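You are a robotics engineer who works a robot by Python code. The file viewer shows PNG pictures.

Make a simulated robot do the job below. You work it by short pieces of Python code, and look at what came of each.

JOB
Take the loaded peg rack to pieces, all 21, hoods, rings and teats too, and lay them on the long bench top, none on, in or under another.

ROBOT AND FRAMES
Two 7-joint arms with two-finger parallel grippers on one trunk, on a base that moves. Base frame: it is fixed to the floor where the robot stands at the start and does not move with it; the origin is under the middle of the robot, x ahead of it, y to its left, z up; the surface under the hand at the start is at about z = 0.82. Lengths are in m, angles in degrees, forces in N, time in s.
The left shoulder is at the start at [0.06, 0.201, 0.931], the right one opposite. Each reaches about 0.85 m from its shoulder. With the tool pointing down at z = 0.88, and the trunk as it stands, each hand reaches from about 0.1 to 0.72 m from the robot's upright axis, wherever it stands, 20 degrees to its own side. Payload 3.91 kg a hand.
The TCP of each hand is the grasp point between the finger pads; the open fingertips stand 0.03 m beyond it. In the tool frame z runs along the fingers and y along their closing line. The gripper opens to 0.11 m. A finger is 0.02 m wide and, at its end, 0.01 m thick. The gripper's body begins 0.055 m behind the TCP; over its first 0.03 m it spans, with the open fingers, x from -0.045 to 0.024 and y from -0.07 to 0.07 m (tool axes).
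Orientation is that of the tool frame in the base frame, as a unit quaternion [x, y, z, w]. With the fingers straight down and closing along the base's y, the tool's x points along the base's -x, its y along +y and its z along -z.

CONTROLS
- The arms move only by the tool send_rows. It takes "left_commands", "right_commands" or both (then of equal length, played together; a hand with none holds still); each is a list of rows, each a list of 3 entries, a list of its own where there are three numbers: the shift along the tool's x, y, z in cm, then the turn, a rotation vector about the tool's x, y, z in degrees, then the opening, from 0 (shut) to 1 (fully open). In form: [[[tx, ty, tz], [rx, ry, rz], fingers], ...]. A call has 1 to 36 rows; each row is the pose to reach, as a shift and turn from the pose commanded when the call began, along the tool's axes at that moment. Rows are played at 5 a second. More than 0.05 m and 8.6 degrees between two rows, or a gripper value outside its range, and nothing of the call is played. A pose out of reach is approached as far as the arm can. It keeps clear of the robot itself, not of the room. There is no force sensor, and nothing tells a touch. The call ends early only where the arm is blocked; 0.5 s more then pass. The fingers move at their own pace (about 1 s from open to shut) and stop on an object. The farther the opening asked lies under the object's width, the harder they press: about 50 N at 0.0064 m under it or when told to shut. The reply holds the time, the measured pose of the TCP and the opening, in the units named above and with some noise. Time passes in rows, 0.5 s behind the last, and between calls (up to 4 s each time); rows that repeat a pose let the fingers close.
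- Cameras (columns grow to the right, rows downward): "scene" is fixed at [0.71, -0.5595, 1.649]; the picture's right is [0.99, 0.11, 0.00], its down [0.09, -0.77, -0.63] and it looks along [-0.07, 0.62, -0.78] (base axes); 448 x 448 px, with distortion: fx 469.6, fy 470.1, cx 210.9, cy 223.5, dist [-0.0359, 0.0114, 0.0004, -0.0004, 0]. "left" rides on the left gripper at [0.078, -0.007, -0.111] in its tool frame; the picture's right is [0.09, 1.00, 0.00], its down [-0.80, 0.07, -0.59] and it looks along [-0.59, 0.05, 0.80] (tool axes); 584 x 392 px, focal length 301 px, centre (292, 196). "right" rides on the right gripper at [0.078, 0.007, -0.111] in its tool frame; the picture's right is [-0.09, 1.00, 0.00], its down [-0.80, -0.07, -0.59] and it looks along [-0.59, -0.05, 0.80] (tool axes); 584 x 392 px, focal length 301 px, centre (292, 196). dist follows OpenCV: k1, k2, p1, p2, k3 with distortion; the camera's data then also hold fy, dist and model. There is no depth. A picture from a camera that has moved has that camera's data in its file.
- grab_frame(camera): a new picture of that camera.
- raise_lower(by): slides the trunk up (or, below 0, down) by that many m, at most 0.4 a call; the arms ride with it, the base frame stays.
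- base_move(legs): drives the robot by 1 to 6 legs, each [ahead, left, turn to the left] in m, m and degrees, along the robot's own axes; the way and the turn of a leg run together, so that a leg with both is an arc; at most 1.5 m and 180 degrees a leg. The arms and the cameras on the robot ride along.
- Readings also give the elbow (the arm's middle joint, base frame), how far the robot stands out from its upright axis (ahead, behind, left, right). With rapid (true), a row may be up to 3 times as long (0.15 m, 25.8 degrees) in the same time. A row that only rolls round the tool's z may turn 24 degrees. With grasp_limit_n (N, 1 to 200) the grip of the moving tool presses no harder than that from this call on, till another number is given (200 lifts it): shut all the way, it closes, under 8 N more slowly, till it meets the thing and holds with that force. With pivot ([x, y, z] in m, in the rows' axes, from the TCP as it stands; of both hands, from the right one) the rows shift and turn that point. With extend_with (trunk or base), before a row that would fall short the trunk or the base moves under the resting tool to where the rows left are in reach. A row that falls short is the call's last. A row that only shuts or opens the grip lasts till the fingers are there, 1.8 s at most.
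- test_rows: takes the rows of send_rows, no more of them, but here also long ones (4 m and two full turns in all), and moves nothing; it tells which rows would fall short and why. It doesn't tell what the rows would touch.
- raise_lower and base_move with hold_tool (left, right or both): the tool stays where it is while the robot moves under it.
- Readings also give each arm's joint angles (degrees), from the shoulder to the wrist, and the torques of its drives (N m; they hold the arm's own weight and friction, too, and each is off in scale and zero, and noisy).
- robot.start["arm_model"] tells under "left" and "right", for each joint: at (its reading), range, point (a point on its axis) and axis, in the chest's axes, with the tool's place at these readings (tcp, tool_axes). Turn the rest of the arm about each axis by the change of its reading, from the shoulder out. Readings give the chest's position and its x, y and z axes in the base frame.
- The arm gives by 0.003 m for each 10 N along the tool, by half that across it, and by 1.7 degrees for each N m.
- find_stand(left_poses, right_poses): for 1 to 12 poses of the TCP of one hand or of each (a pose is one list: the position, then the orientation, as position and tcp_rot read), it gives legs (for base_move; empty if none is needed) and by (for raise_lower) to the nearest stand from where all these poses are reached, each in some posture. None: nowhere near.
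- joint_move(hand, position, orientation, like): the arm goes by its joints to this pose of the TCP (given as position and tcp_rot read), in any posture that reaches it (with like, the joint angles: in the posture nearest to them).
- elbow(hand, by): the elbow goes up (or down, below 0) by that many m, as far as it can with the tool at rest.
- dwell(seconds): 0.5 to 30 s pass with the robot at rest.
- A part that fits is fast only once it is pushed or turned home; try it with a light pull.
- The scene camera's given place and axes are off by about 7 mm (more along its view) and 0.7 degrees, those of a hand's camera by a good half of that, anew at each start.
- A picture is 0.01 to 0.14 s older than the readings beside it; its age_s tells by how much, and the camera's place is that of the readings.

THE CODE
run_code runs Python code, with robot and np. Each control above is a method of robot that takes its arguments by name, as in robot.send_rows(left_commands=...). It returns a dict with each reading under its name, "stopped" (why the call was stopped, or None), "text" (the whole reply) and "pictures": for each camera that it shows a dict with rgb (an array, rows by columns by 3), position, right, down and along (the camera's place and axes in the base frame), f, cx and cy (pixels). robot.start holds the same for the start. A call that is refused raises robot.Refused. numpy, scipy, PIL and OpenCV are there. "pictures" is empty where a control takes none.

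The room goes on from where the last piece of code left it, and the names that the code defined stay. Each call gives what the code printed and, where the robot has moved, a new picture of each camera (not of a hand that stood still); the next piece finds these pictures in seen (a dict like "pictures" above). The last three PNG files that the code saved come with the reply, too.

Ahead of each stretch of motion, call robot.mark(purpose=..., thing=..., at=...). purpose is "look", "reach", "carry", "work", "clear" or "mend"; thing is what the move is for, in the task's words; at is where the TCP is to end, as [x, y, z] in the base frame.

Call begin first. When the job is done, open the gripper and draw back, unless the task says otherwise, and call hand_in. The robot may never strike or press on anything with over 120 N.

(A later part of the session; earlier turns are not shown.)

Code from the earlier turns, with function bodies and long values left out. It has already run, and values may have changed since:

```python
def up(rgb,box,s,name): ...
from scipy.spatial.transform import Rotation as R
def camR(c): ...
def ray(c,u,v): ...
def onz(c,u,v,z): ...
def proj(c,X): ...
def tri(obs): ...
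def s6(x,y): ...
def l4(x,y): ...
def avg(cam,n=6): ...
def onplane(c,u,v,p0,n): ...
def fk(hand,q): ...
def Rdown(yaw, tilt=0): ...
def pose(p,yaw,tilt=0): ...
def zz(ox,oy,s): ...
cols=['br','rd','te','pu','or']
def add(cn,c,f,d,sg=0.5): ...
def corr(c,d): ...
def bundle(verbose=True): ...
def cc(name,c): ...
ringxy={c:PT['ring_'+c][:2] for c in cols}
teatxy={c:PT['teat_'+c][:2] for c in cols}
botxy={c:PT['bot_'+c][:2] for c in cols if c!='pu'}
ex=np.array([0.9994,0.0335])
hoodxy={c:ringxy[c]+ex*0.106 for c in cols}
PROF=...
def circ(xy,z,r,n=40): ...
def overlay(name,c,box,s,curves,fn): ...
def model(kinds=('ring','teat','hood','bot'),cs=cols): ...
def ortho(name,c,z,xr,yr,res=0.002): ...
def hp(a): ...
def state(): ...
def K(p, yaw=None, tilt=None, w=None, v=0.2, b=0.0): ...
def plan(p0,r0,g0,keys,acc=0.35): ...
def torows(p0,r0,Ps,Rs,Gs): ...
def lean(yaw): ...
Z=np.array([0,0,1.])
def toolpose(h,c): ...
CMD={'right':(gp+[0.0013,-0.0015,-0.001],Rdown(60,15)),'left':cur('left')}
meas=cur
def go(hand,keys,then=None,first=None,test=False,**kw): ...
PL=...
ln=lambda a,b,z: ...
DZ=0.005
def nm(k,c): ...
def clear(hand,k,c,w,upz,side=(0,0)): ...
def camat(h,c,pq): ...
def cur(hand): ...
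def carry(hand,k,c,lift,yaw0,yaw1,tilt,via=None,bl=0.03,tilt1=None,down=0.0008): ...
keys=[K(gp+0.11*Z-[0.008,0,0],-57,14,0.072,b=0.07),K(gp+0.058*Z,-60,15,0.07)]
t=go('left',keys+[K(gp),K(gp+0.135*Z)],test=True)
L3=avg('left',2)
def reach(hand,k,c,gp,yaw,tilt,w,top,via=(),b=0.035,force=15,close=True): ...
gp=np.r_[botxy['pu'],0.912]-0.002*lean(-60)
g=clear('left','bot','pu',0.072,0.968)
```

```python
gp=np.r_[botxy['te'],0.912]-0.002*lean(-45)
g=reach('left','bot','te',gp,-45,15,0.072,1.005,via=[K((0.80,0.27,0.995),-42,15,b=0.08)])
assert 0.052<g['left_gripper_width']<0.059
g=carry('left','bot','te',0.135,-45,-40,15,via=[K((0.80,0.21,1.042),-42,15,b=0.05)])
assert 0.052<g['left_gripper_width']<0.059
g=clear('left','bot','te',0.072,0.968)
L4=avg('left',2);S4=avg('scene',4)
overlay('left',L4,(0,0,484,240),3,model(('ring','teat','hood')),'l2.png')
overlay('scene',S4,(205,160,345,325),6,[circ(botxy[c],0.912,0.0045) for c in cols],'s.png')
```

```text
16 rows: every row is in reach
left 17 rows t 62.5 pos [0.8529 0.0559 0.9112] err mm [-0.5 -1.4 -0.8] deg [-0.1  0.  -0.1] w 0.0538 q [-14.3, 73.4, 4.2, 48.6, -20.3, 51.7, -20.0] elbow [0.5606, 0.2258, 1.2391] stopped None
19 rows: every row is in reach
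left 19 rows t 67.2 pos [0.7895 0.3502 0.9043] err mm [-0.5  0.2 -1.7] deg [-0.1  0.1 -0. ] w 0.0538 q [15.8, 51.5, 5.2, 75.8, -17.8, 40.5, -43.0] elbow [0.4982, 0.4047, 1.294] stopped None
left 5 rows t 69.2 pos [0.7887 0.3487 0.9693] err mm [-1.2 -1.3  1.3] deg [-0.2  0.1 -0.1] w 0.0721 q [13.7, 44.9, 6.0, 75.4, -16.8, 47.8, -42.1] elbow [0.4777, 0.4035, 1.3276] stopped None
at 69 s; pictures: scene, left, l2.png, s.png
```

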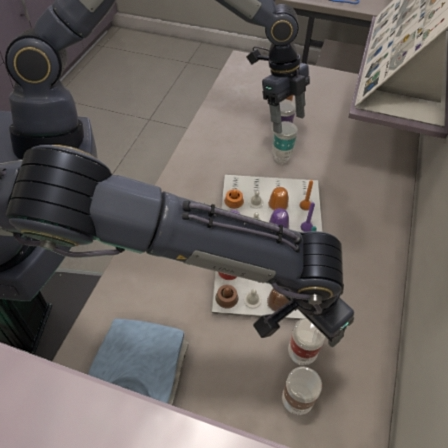

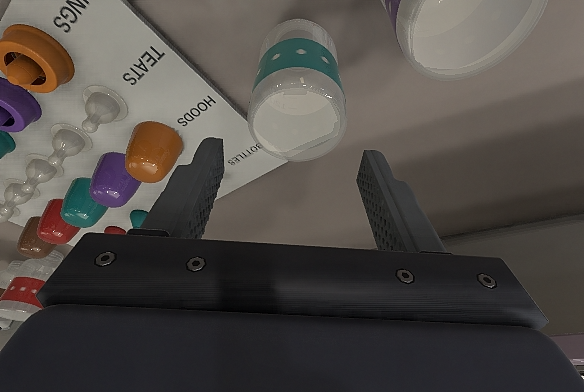

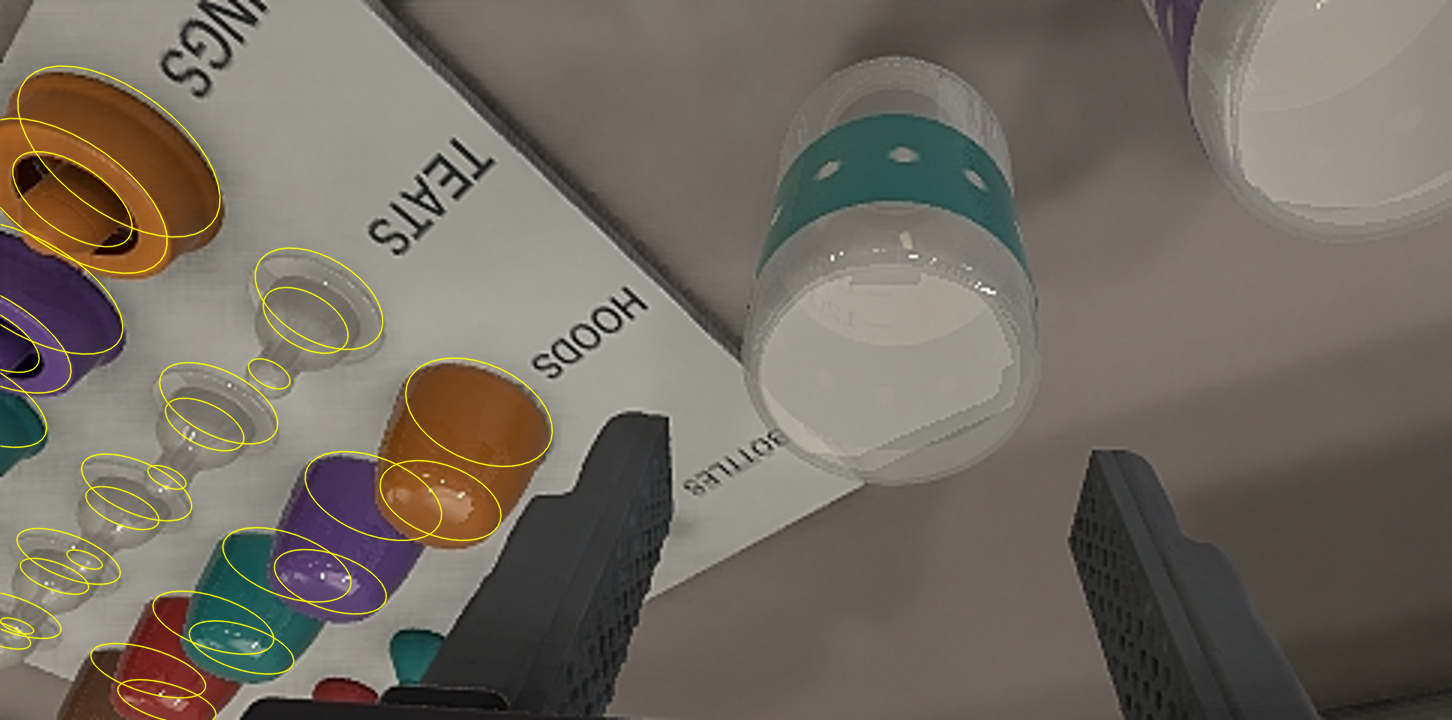

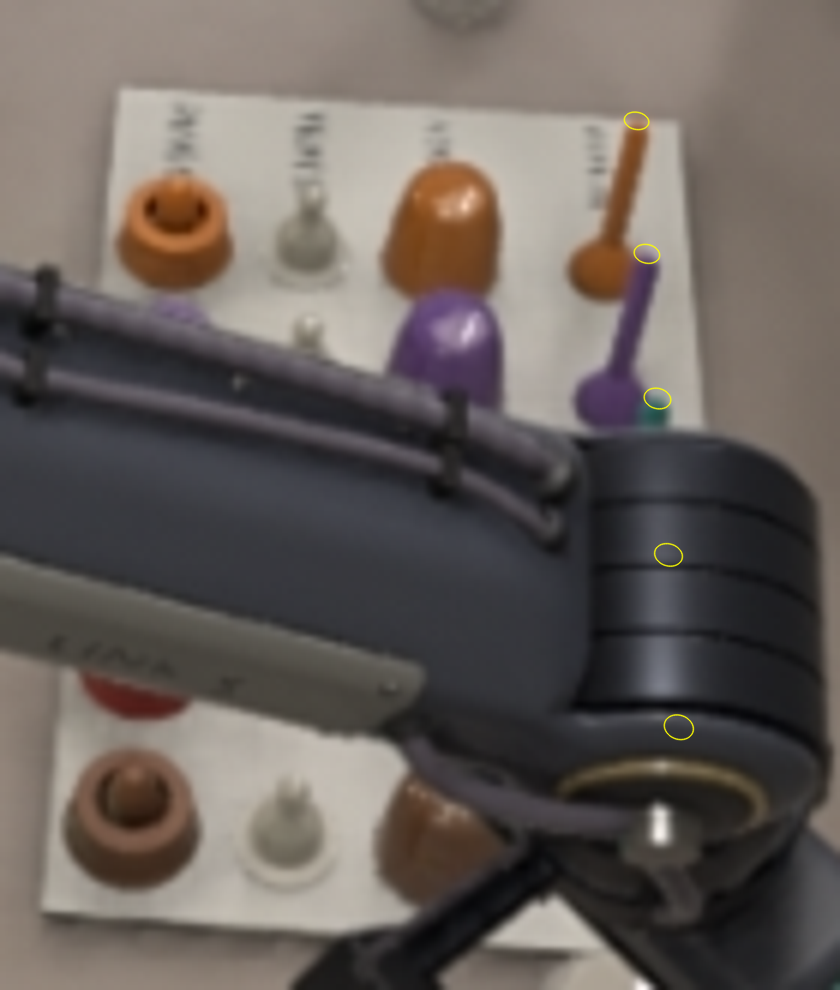

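```python
def tipat(xy,ztip,yaw,tilt,fwd=0.002):
    return np.r_[xy,ztip]+fwd*lean(yaw)-0.03*Rdown(yaw,tilt).apply([0,0,1])
gp=tipat(hoodxy['or'],0.8325,-45,12);print(gp)
g=reach('left','hood','or',gp,-45,12,0.06,0.965,b=0.05,force=12)
c=avg('left',2);up(c['rgb'],(120,20,470,245),4,'l2.png')
```

```text
[0.7844 0.1889 0.8618]
11 rows: every row is in reach
left 12 rows t 73.0 pos [0.7851 0.1892 0.8605] err mm [ 0.6  0.3 -1.4] deg [-0.   0.2 -0.1] w 0.0456 q [-2.4, 61.8, 1.3, 76.0, -22.3, 36.3, -26.4] elbow [0.543, 0.3108, 1.2746] stopped None
at 73 s; pictures: scene, left, l2.png
```

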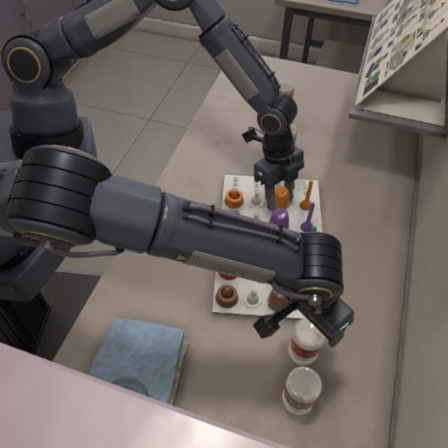

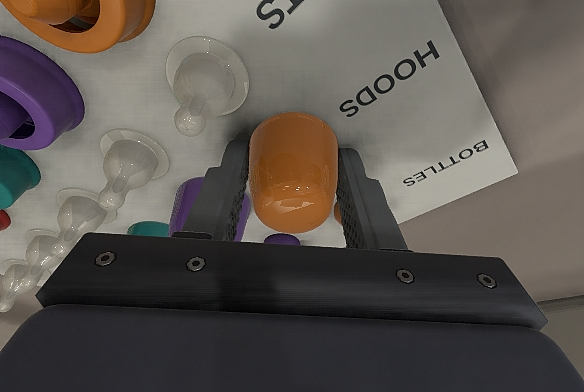

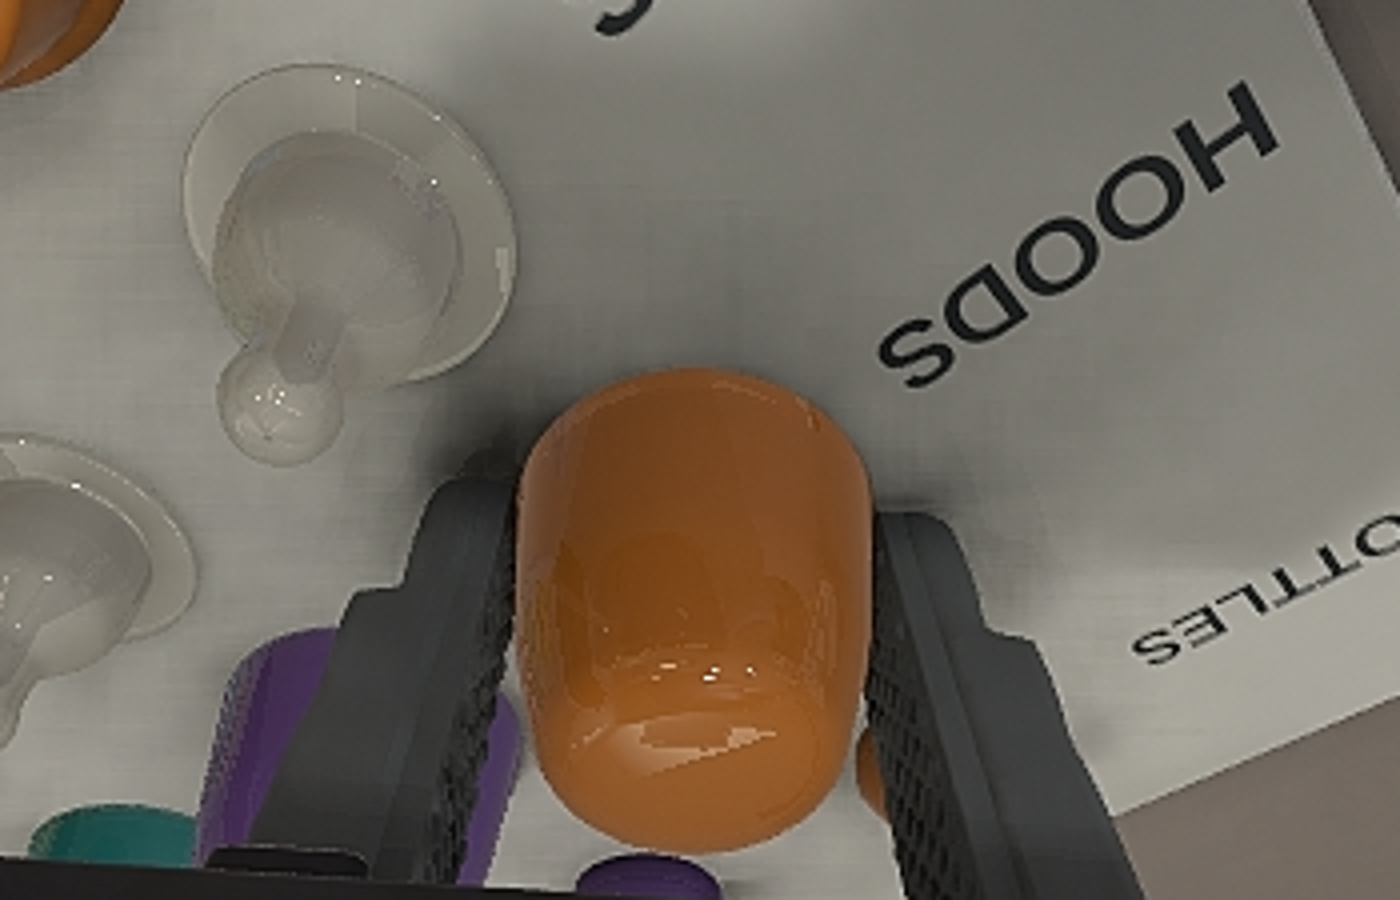

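```python
PL.update({('hood','or'):(0.665,0.51),('hood','pu'):(0.67,0.43),('hood','te'):(0.675,0.35),('hood','br'):(0.715,-0.27),('hood','rd'):(0.725,-0.185)})
p=cur('left')[0];gz=p[2]
robot.mark(purpose='carry',thing='orange hood',at=[*PL['hood','or'],gz-DZ])
g=go('left',[K(p+0.015*Z,-45,12,v=0.05)])
c=avg('left',2);up(c['rgb'],(120,20,470,245),4,'l2.png')
```

```text
left 2 rows t 74.0 pos [0.7841 0.189  0.8748] err mm [-0.4  0.  -1.7] deg [ 0.1  0.2 -0.1] w 0.0456 q [-2.8, 59.9, 1.5, 76.7, -22.1, 37.6, -26.3] elbow [0.5373, 0.3144, 1.2833] stopped None
at 74 s; pictures: scene, left, l2.png
```

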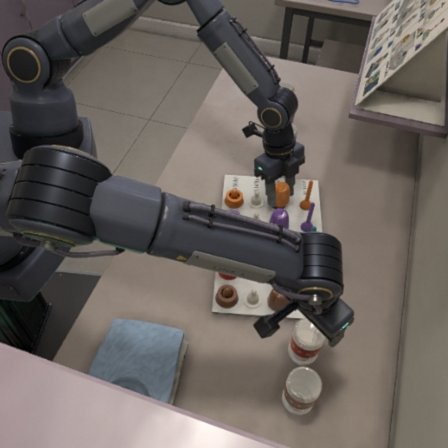

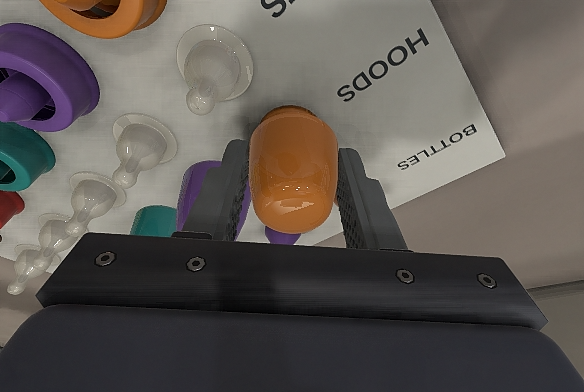

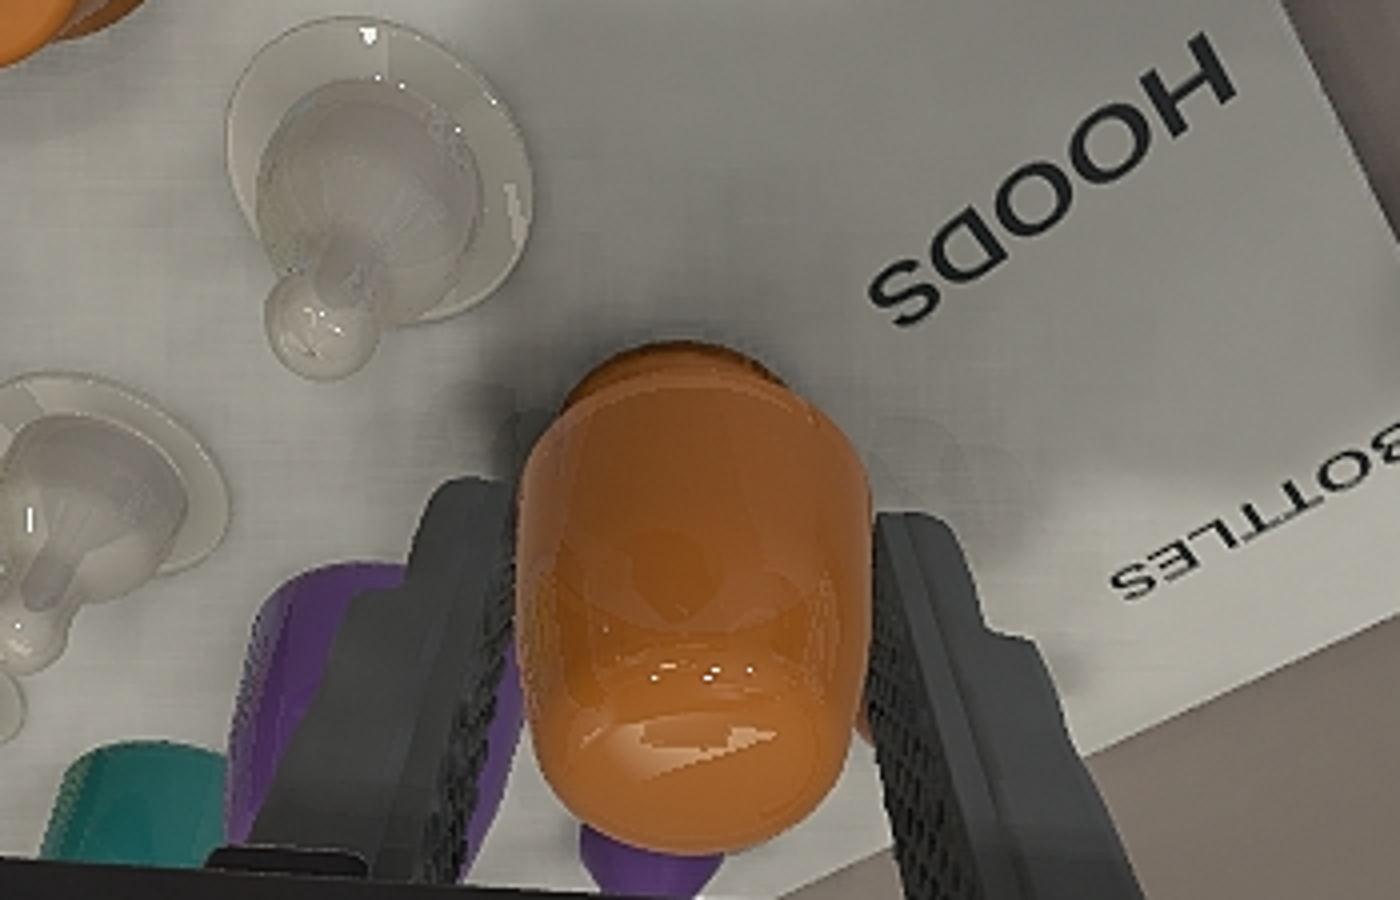

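```python
pl=np.r_[PL['hood','or'],gz-DZ-0.0008]
keys=[K(p+0.075*Z,-45,12,v=0.16,b=0.02),K((0.68,0.28,0.935),-30,12,b=0.07),K(np.r_[pl[:2],0.92],-15,12,b=0.04),K(pl+0.012*Z,-15,12,v=0.16),K(pl,-15,12,v=0.04)]
t=go('left',keys,test=True);assert 'every row' in t['text']
g=go('left',keys)
assert 0.042<g['left_gripper_width']<0.049
c=avg('left',2);up(c['rgb'],(120,20,470,245),3,'l2.png')
g=clear('left','hood','or',0.062,0.912)
```

```text
16 rows: every row is in reach
left 16 rows t 77.6 pos [0.6651 0.5108 0.8551] err mm [ 0.1  0.8 -0.7] deg [-0.   0.1  0.1] w 0.0456 q [33.6, 43.9, -1.3, 90.4, -13.6, 27.3, -40.7] elbow [0.4417, 0.4729, 1.3075] stopped None
left 5 rows t 79.4 pos [0.6655 0.509  0.9132] err mm [ 0.4 -1.2  1.2] deg [0.  0.1 0. ] w 0.0625 q [31.6, 36.5, -0.8, 91.5, -13.1, 33.9, -40.0] elbow [0.4164, 0.4596, 1.3403] stopped None
at 79 s; pictures: scene, left, l2.png
```

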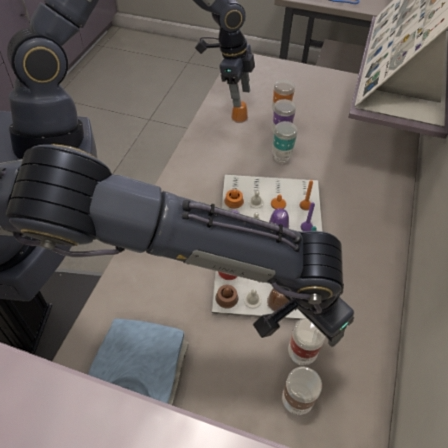

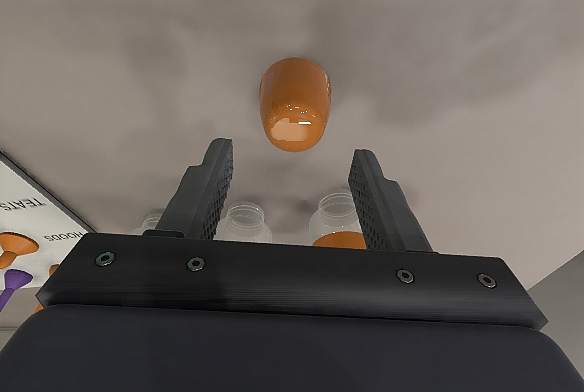

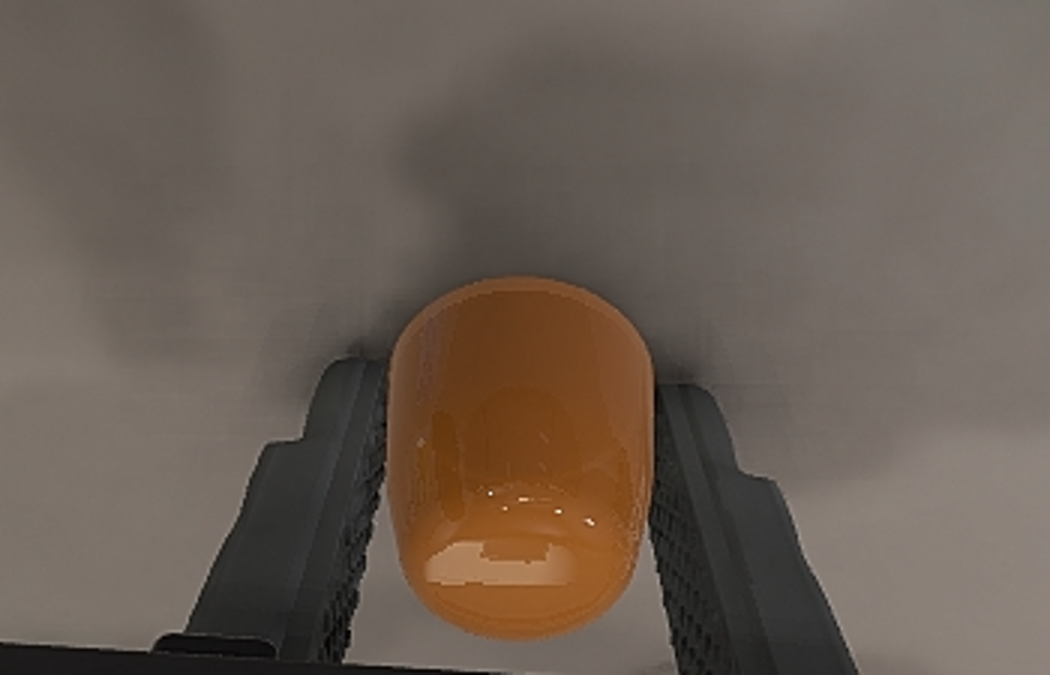

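```python
def hoodL(c,vy):
    gp=tipat(hoodxy[c],0.8325,-45,12)
    g=reach('left','hood',c,gp,-45,12,0.061,0.95,via=[K((0.69,vy,0.935),-30,12,b=0.07)],force=12)
    assert 0.042<g['left_gripper_width']<0.049
    g=carry('left','hood',c,0.072,-45,-15,12,via=[K((0.69,vy-0.01,0.933),-28,12,b=0.07)],bl=0.02)
    assert 0.042<g['left_gripper_width']<0.049
    g=clear('left','hood',c,0.061,0.912)
hoodL('pu',0.28)
```

```text
17 rows: every row is in reach
left 18 rows t 84.7 pos [0.7882 0.1239 0.8624] err mm [1.3 0.9 0.5] deg [0.3 0.2 0.3] w 0.0453 q [-9.6, 65.9, 0.5, 72.2, -21.6, 37.7, -20.5] elbow [0.5504, 0.2664, 1.2691] stopped None
16 rows: every row is in reach
left 16 rows t 88.2 pos [0.6698 0.4303 0.8554] err mm [-0.2  0.3 -0.8] deg [-0.1 -0.  -0.2] w 0.0453 q [21.4, 43.5, -5.9, 98.9, -16.7, 20.6, -27.5] elbow [0.4624, 0.4311, 1.3231] stopped None
left 5 rows t 90.0 pos [0.6702 0.4303 0.9144] err mm [0.2 0.3 2.4] deg [-0.1  0.  -0.1] w 0.0614 q [19.4, 35.6, -5.2, 99.9, -16.1, 27.9, -27.2] elbow [0.428, 0.4243, 1.3561] stopped None
at 90 s; pictures: scene, left
```

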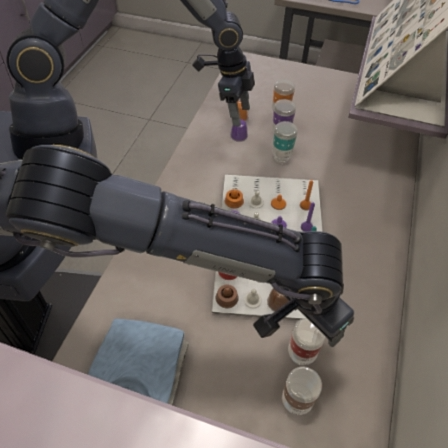

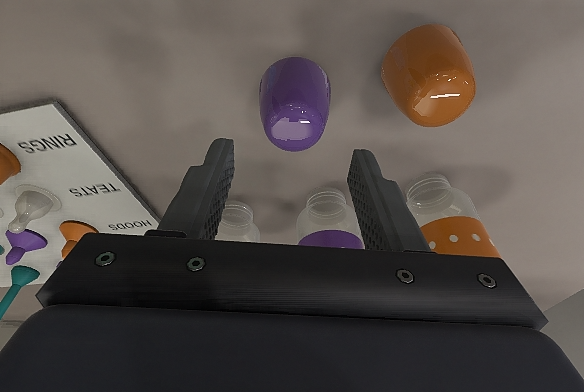

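```python
hoodL('te',0.27)
```

```text
16 rows: every row is in reach
left 17 rows t 95.9 pos [0.7877 0.0581 0.8614] err mm [-1.8  0.8 -0.5] deg [ 0.1 -0.1  0.1] w 0.0453 q [-16.5, 70.3, -0.1, 67.0, -21.0, 39.4, -14.5] elbow [0.5508, 0.2218, 1.2577] stopped None
16 rows: every row is in reach
left 16 rows t 100.0 pos [0.6756 0.3501 0.8557] err mm [ 0.6  0.1 -0.3] deg [0.2 0.1 0.1] w 0.0453 q [7.6, 45.6, -10.6, 103.5, -19.0, 16.8, -14.2] elbow [0.483, 0.3837, 1.3317] stopped None
left 5 rows t 101.8 pos [0.6736 0.3501 0.9126] err mm [-1.5  0.1  0.6] deg [ 0.  -0.4  0.1] w 0.0615 q [5.4, 37.1, -10.0, 105.4, -18.5, 23.4, -14.2] elbow [0.4507, 0.3787, 1.3703] stopped None
at 102 s; pictures: scene, left
```

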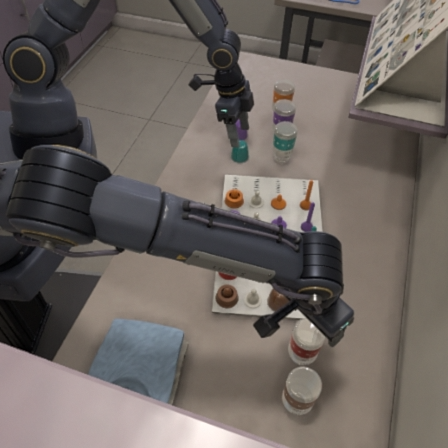

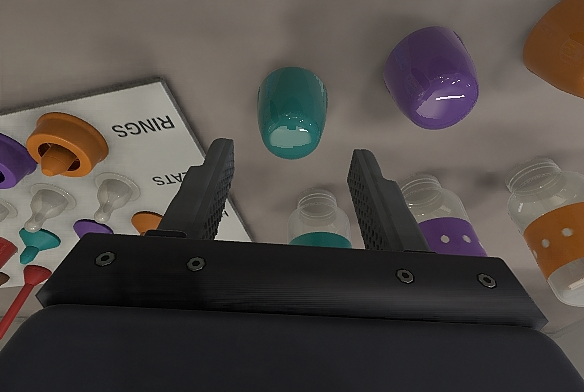

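```python
PL['hood','br']=(0.72,-0.27)
gp=tipat(hoodxy['br'],0.8325,45,12)
g=reach('right','hood','br',gp,45,12,0.061,0.975,b=0.05,force=12)
assert 0.042<g['right_gripper_width']<0.049
c=avg('right',2);up(c['rgb'],(120,20,470,245),3,'r2.png')
g=carry('right','hood','br',0.072,45,15,12,via=[K((0.735,-0.16,0.933),30,12,b=0.05)],bl=0.02)
assert 0.042<g['right_gripper_width']<0.049
g=clear('right','hood','br',0.061,0.912)
```

```text
10 rows: every row is in reach
right 11 rows t 105.9 pos [ 0.7929 -0.0793  0.8614] err mm [-0.3  1.6 -0.5] deg [-0.2  0.  -0.1] w 0.0458 q [1.1, 61.3, 2.1, 75.0, -22.3, 37.1, -29.5] elbow [0.5461, -0.1978, 1.2711] stopped None
13 rows: every row is in reach
right 13 rows t 108.9 pos [ 0.7194 -0.2727  0.8558] err mm [-0.6 -2.7 -0.1] deg [-0.1 -0.2 -0. ] w 0.0455 q [17.7, 48.0, -4.7, 91.1, -18.6, 25.0, -21.3] elbow [0.4889, -0.2841, 1.3081] stopped None
right 5 rows t 111.2 pos [ 0.7213 -0.2707  0.9117] err mm [ 1.4 -0.2 -0.3] deg [-0.  -0.3 -0.1] w 0.0605 q [15.9, 41.0, -3.8, 91.9, -17.9, 31.6, -21.3] elbow [0.4608, -0.2802, 1.339] stopped None
at 111 s; pictures: scene, right, r2.png
```

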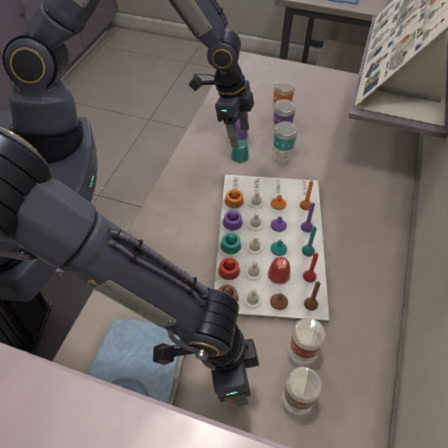

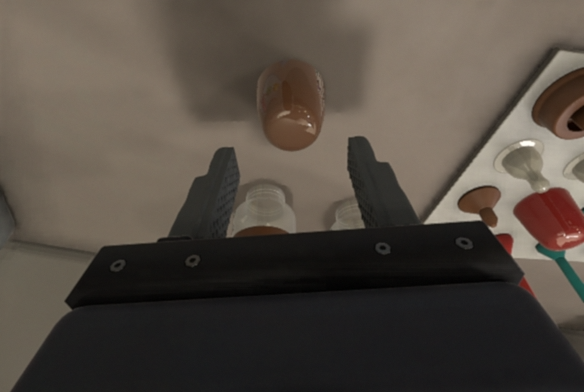

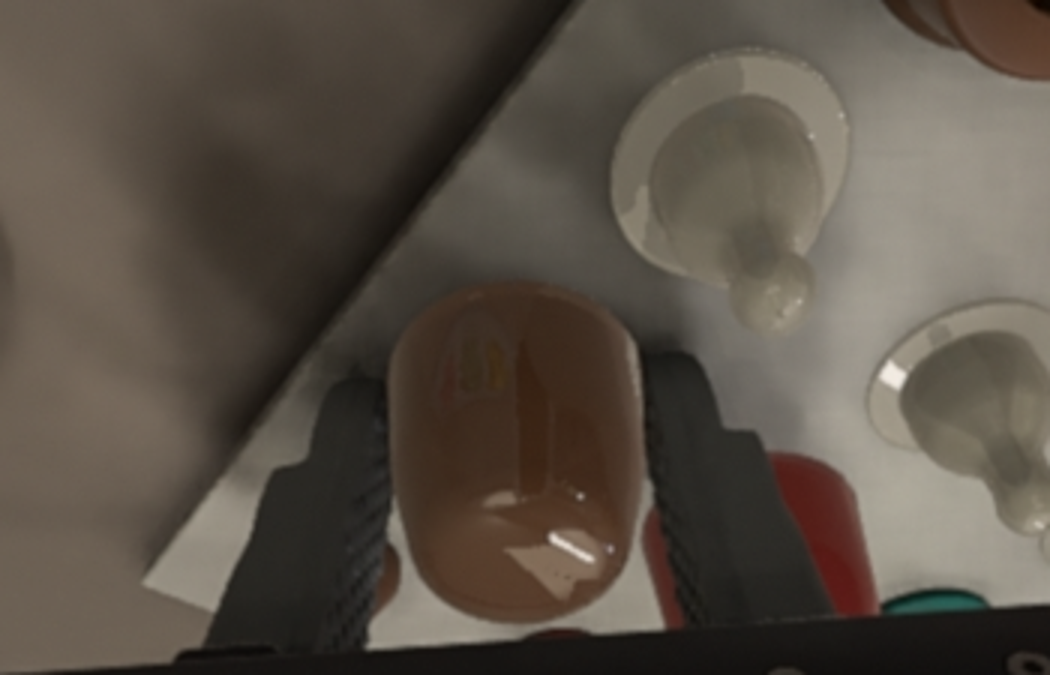

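```python
gp=tipat(hoodxy['rd'],0.8325,35,12)
g=reach('right','hood','rd',gp,35,12,0.061,0.945,via=[K((0.735,-0.16,0.935),24,12,b=0.06)],force=12)
assert 0.042<g['right_gripper_width']<0.049
R5=avg('right',3);C5=CMD['right']
g=carry('right','hood','rd',0.072,35,15,12,bl=0.02)
assert 0.042<g['right_gripper_width']<0.049
g=clear('right','hood','rd',0.061,0.912)
R6=avg('right',3);C6=CMD['right']
PROF['teat']=[(0,.0175),(.003,.0175),(.003,.0125),(.014,.0115),(.034,.0052)]
overlay('right',R5,(300,0,584,200),5,model(('teat','ring')),'r2.png')
overlay('right',R6,(330,30,584,240),5,model(('teat','ring')),'r3.png')
```

```text
13 rows: every row is in reach
right 14 rows t 115.9 pos [ 0.7902 -0.0146  0.8617] err mm [-1.2 -0.3 -0.2] deg [-0.2  0.  -0. ] w 0.0464 q [-8.7, 63.9, -1.8, 74.8, -22.0, 35.2, -11.1] elbow [0.5466, -0.142, 1.2768] stopped None
12 rows: every row is in reach
right 12 rows t 118.9 pos [ 0.7242 -0.1856  0.8568] err mm [-0.8 -0.6  0.7] deg [-0.1 -0.2  0.2] w 0.0464 q [4.1, 50.4, -9.2, 94.8, -20.1, 21.7, -7.8] elbow [0.5078, -0.2259, 1.3157] stopped None
right 5 rows t 120.7 pos [ 0.7217 -0.1851  0.9118] err mm [-3.1  0.  -0.2] deg [ 0.  -0.2  0.1] w 0.0612 q [2.2, 42.7, -8.3, 96.3, -19.4, 28.3, -8.1] elbow [0.48, -0.2259, 1.3488] stopped None
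at 121 s; pictures: scene, right, r2.png, r3.png
```

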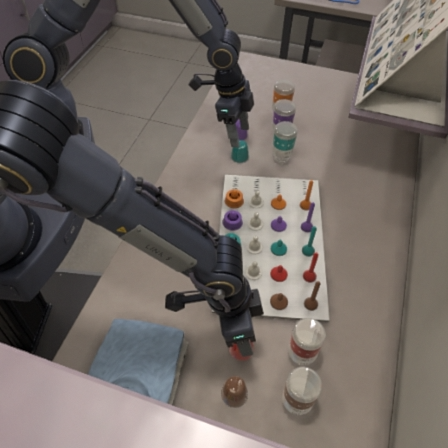

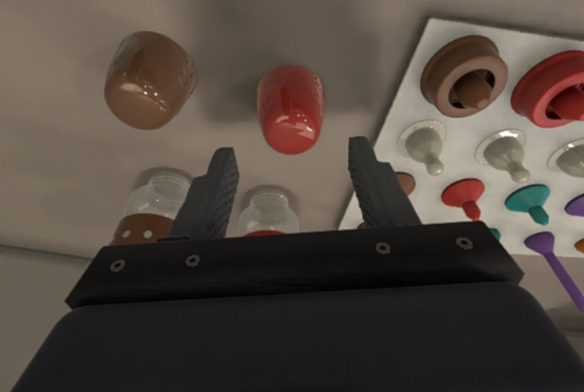

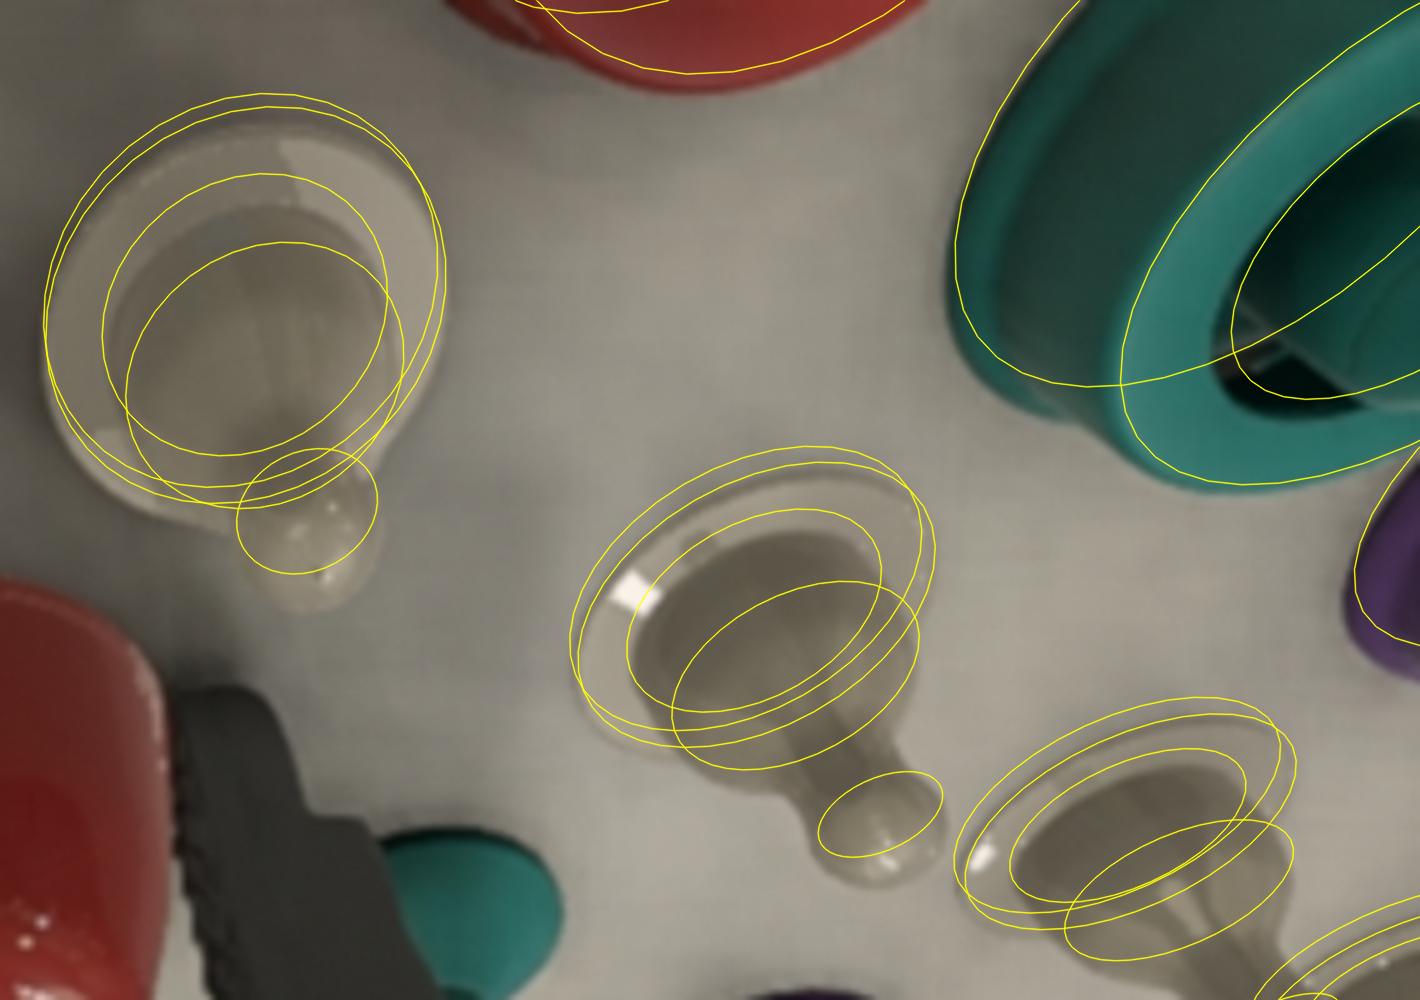

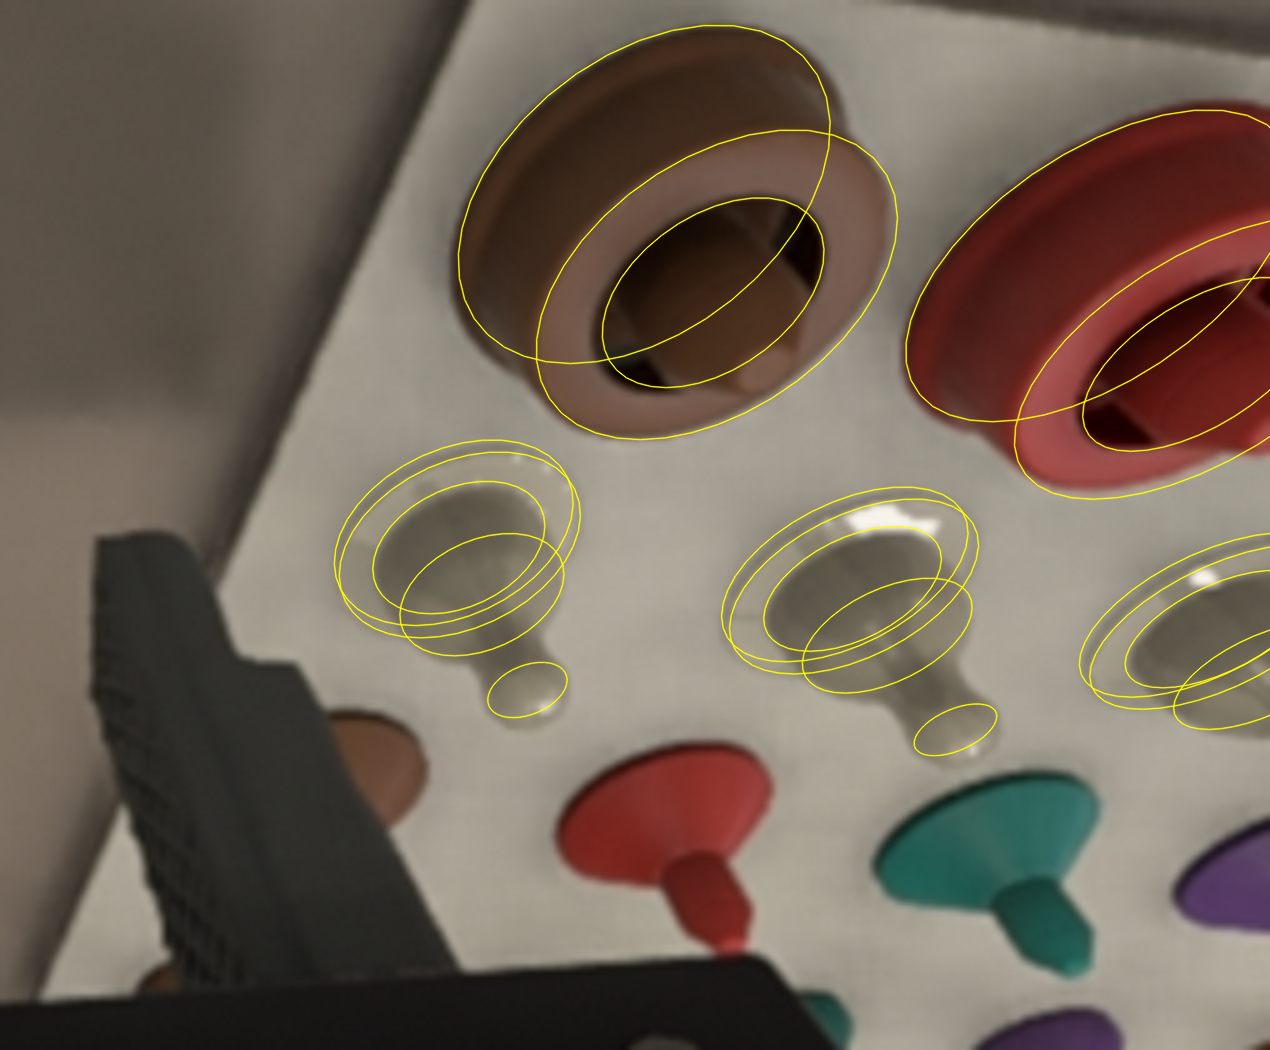

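```python
for c in cols:
    PL['ring',c]=tuple(ringxy[c]-0.078*ex);PL['teat',c]=tuple(ringxy[c]-0.143*ex)
gp=tipat(teatxy['br']+[0.0005,0.0003],0.8318,2,0,fwd=0);print(gp)
g=reach('right','teat','br',gp,2,0,0.044,0.925,b=0.025,force=8)
c=avg('right',3);up(c['rgb'],(170,60,420,245),5,'r2.png')
```

```text
[ 0.7429 -0.0793  0.8618]
8 rows: every row is in reach
right 9 rows t 124.8 pos [ 0.7435 -0.0807  0.8631] err mm [ 0.6 -1.3  1.3] deg [ 0.2 -0.3 -0.1] w 0.0232 q [-11.6, 60.2, -12.5, 80.4, -13.9, 42.4, 13.8] elbow [0.5361, -0.1349, 1.2982] stopped None
at 125 s; pictures: scene, right, r2.png
```

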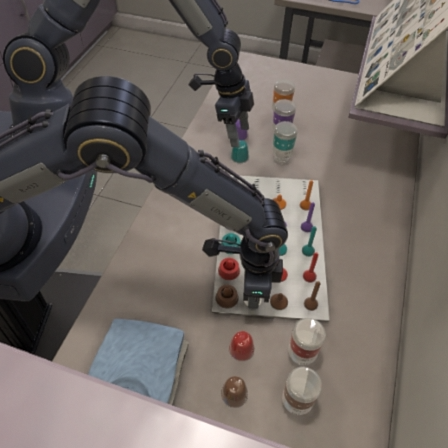

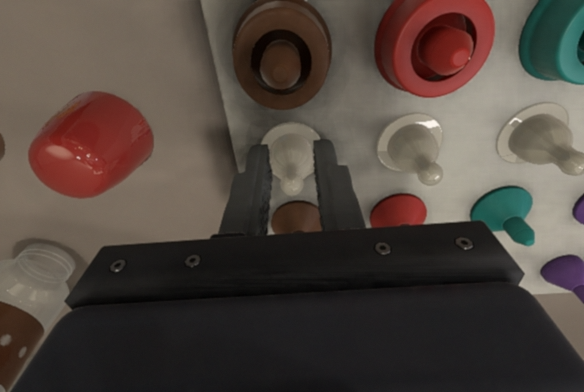

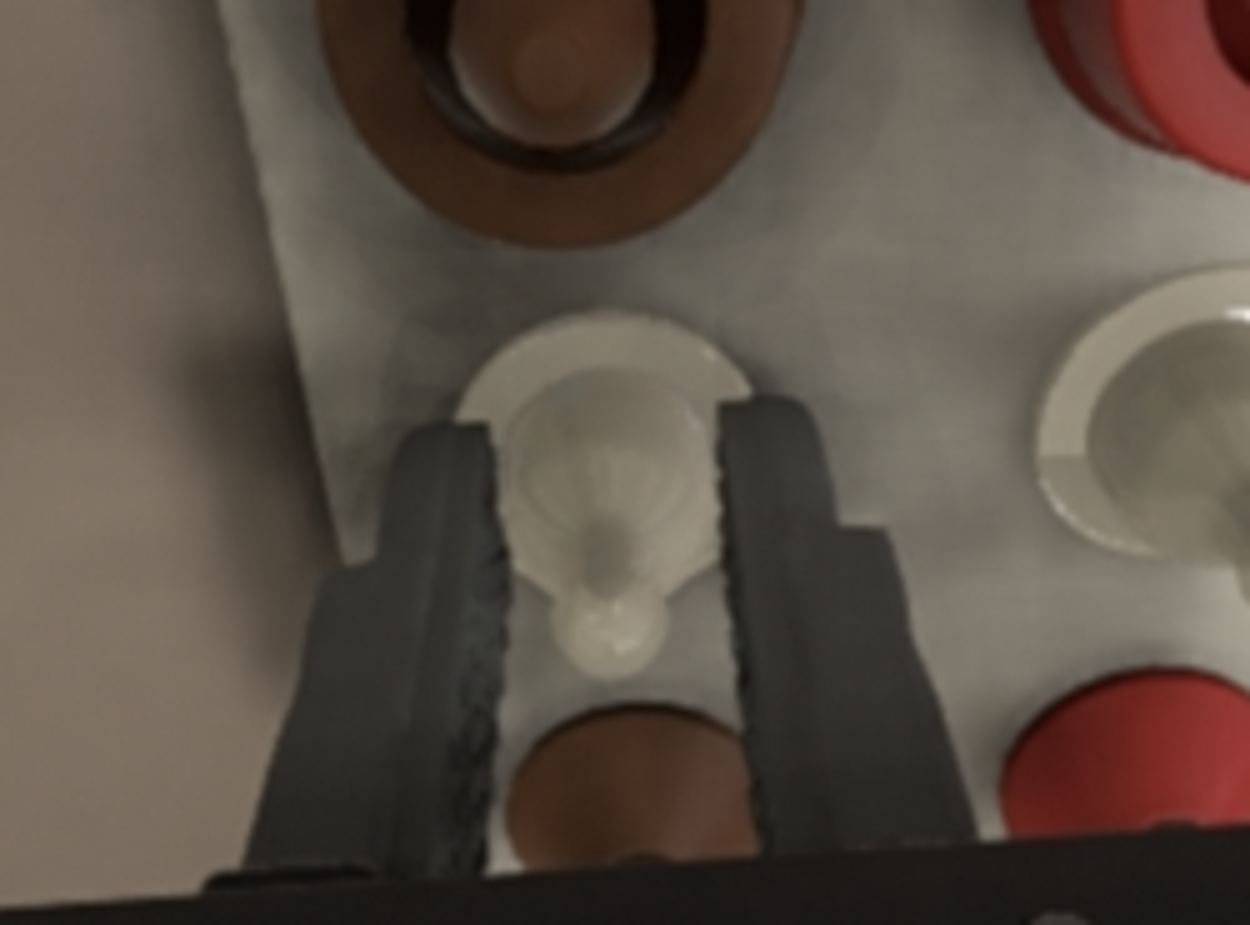

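```python
p=cur('right')[0];gz=p[2]
robot.mark(purpose='carry',thing=nm('teat','br'),at=[*PL['teat','br'],gz-DZ])
g=go('right',[K(p+0.02*Z,2,0,v=0.05)])
c=avg('right',3);up(c['rgb'],(170,60,420,245),5,'r2.png')
```

```text
right 3 rows t 125.9 pos [ 0.7426 -0.0795  0.881 ] err mm [-0.5  0.1 -1.1] deg [ 0.1 -0.2  0. ] w 0.0232 q [-12.3, 58.1, -12.4, 80.7, -13.7, 44.3, 13.7] elbow [0.5289, -0.1399, 1.3088] stopped None
at 126 s; pictures: scene, right, r2.png
```

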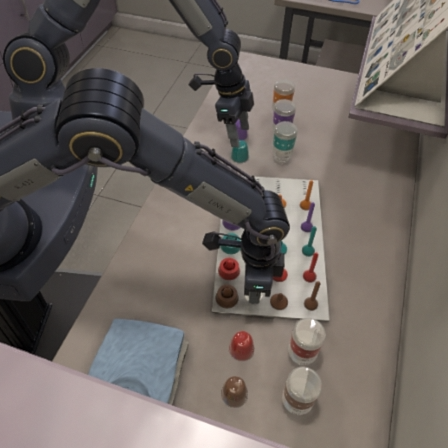

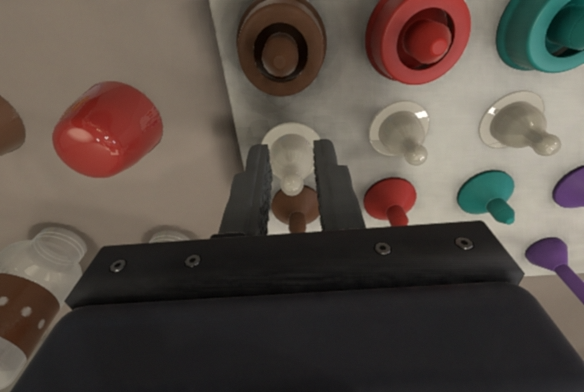

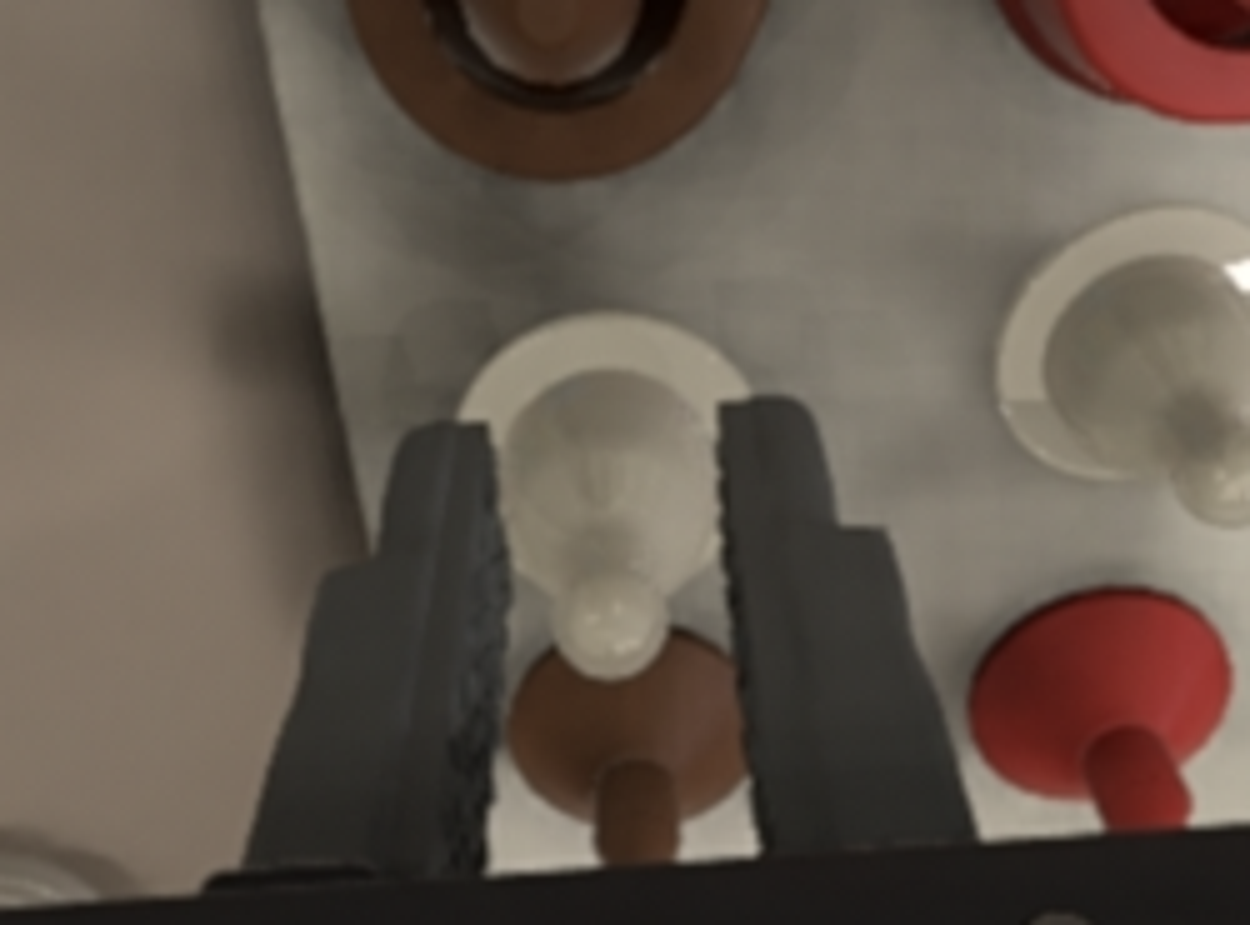

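```python
pl=np.r_[PL['teat','br'],gz-DZ-0.0005]
keys=[K(p+0.062*Z,2,0,v=0.14,b=0.02),K(np.r_[pl[:2],0.912],2,0,b=0.04),K(pl+0.012*Z,2,0,v=0.16),K(pl,2,0,v=0.04)]
t=go('right',keys,test=True);assert 'every row' in t['text']
g=go('right',keys)
assert 0.020<g['right_gripper_width']<0.027
c=avg('right',2);up(c['rgb'],(170,60,420,245),4,'r2.png')
g=clear('right','teat','br',0.044,0.905)
```

```text
11 rows: every row is in reach
right 11 rows t 128.6 pos [ 0.5481 -0.0858  0.8558] err mm [ 0.8  0.4 -0.7] deg [ 0.2  0.2 -0.1] w 0.0232 q [-22.8, 48.5, -20.8, 123.6, -19.5, 13.7, 25.6] elbow [0.4817, -0.1206, 1.3628] stopped None
right 5 rows t 131.4 pos [ 0.549  -0.0847  0.9055] err mm [1.5 1.4 0.5] deg [ 0.2  0.2 -0.1] w 0.0442 q [-25.4, 38.8, -20.4, 124.5, -18.9, 23.1, 24.8] elbow [0.4404, -0.1375, 1.3969] stopped None
at 131 s; pictures: scene, right, r2.png
```

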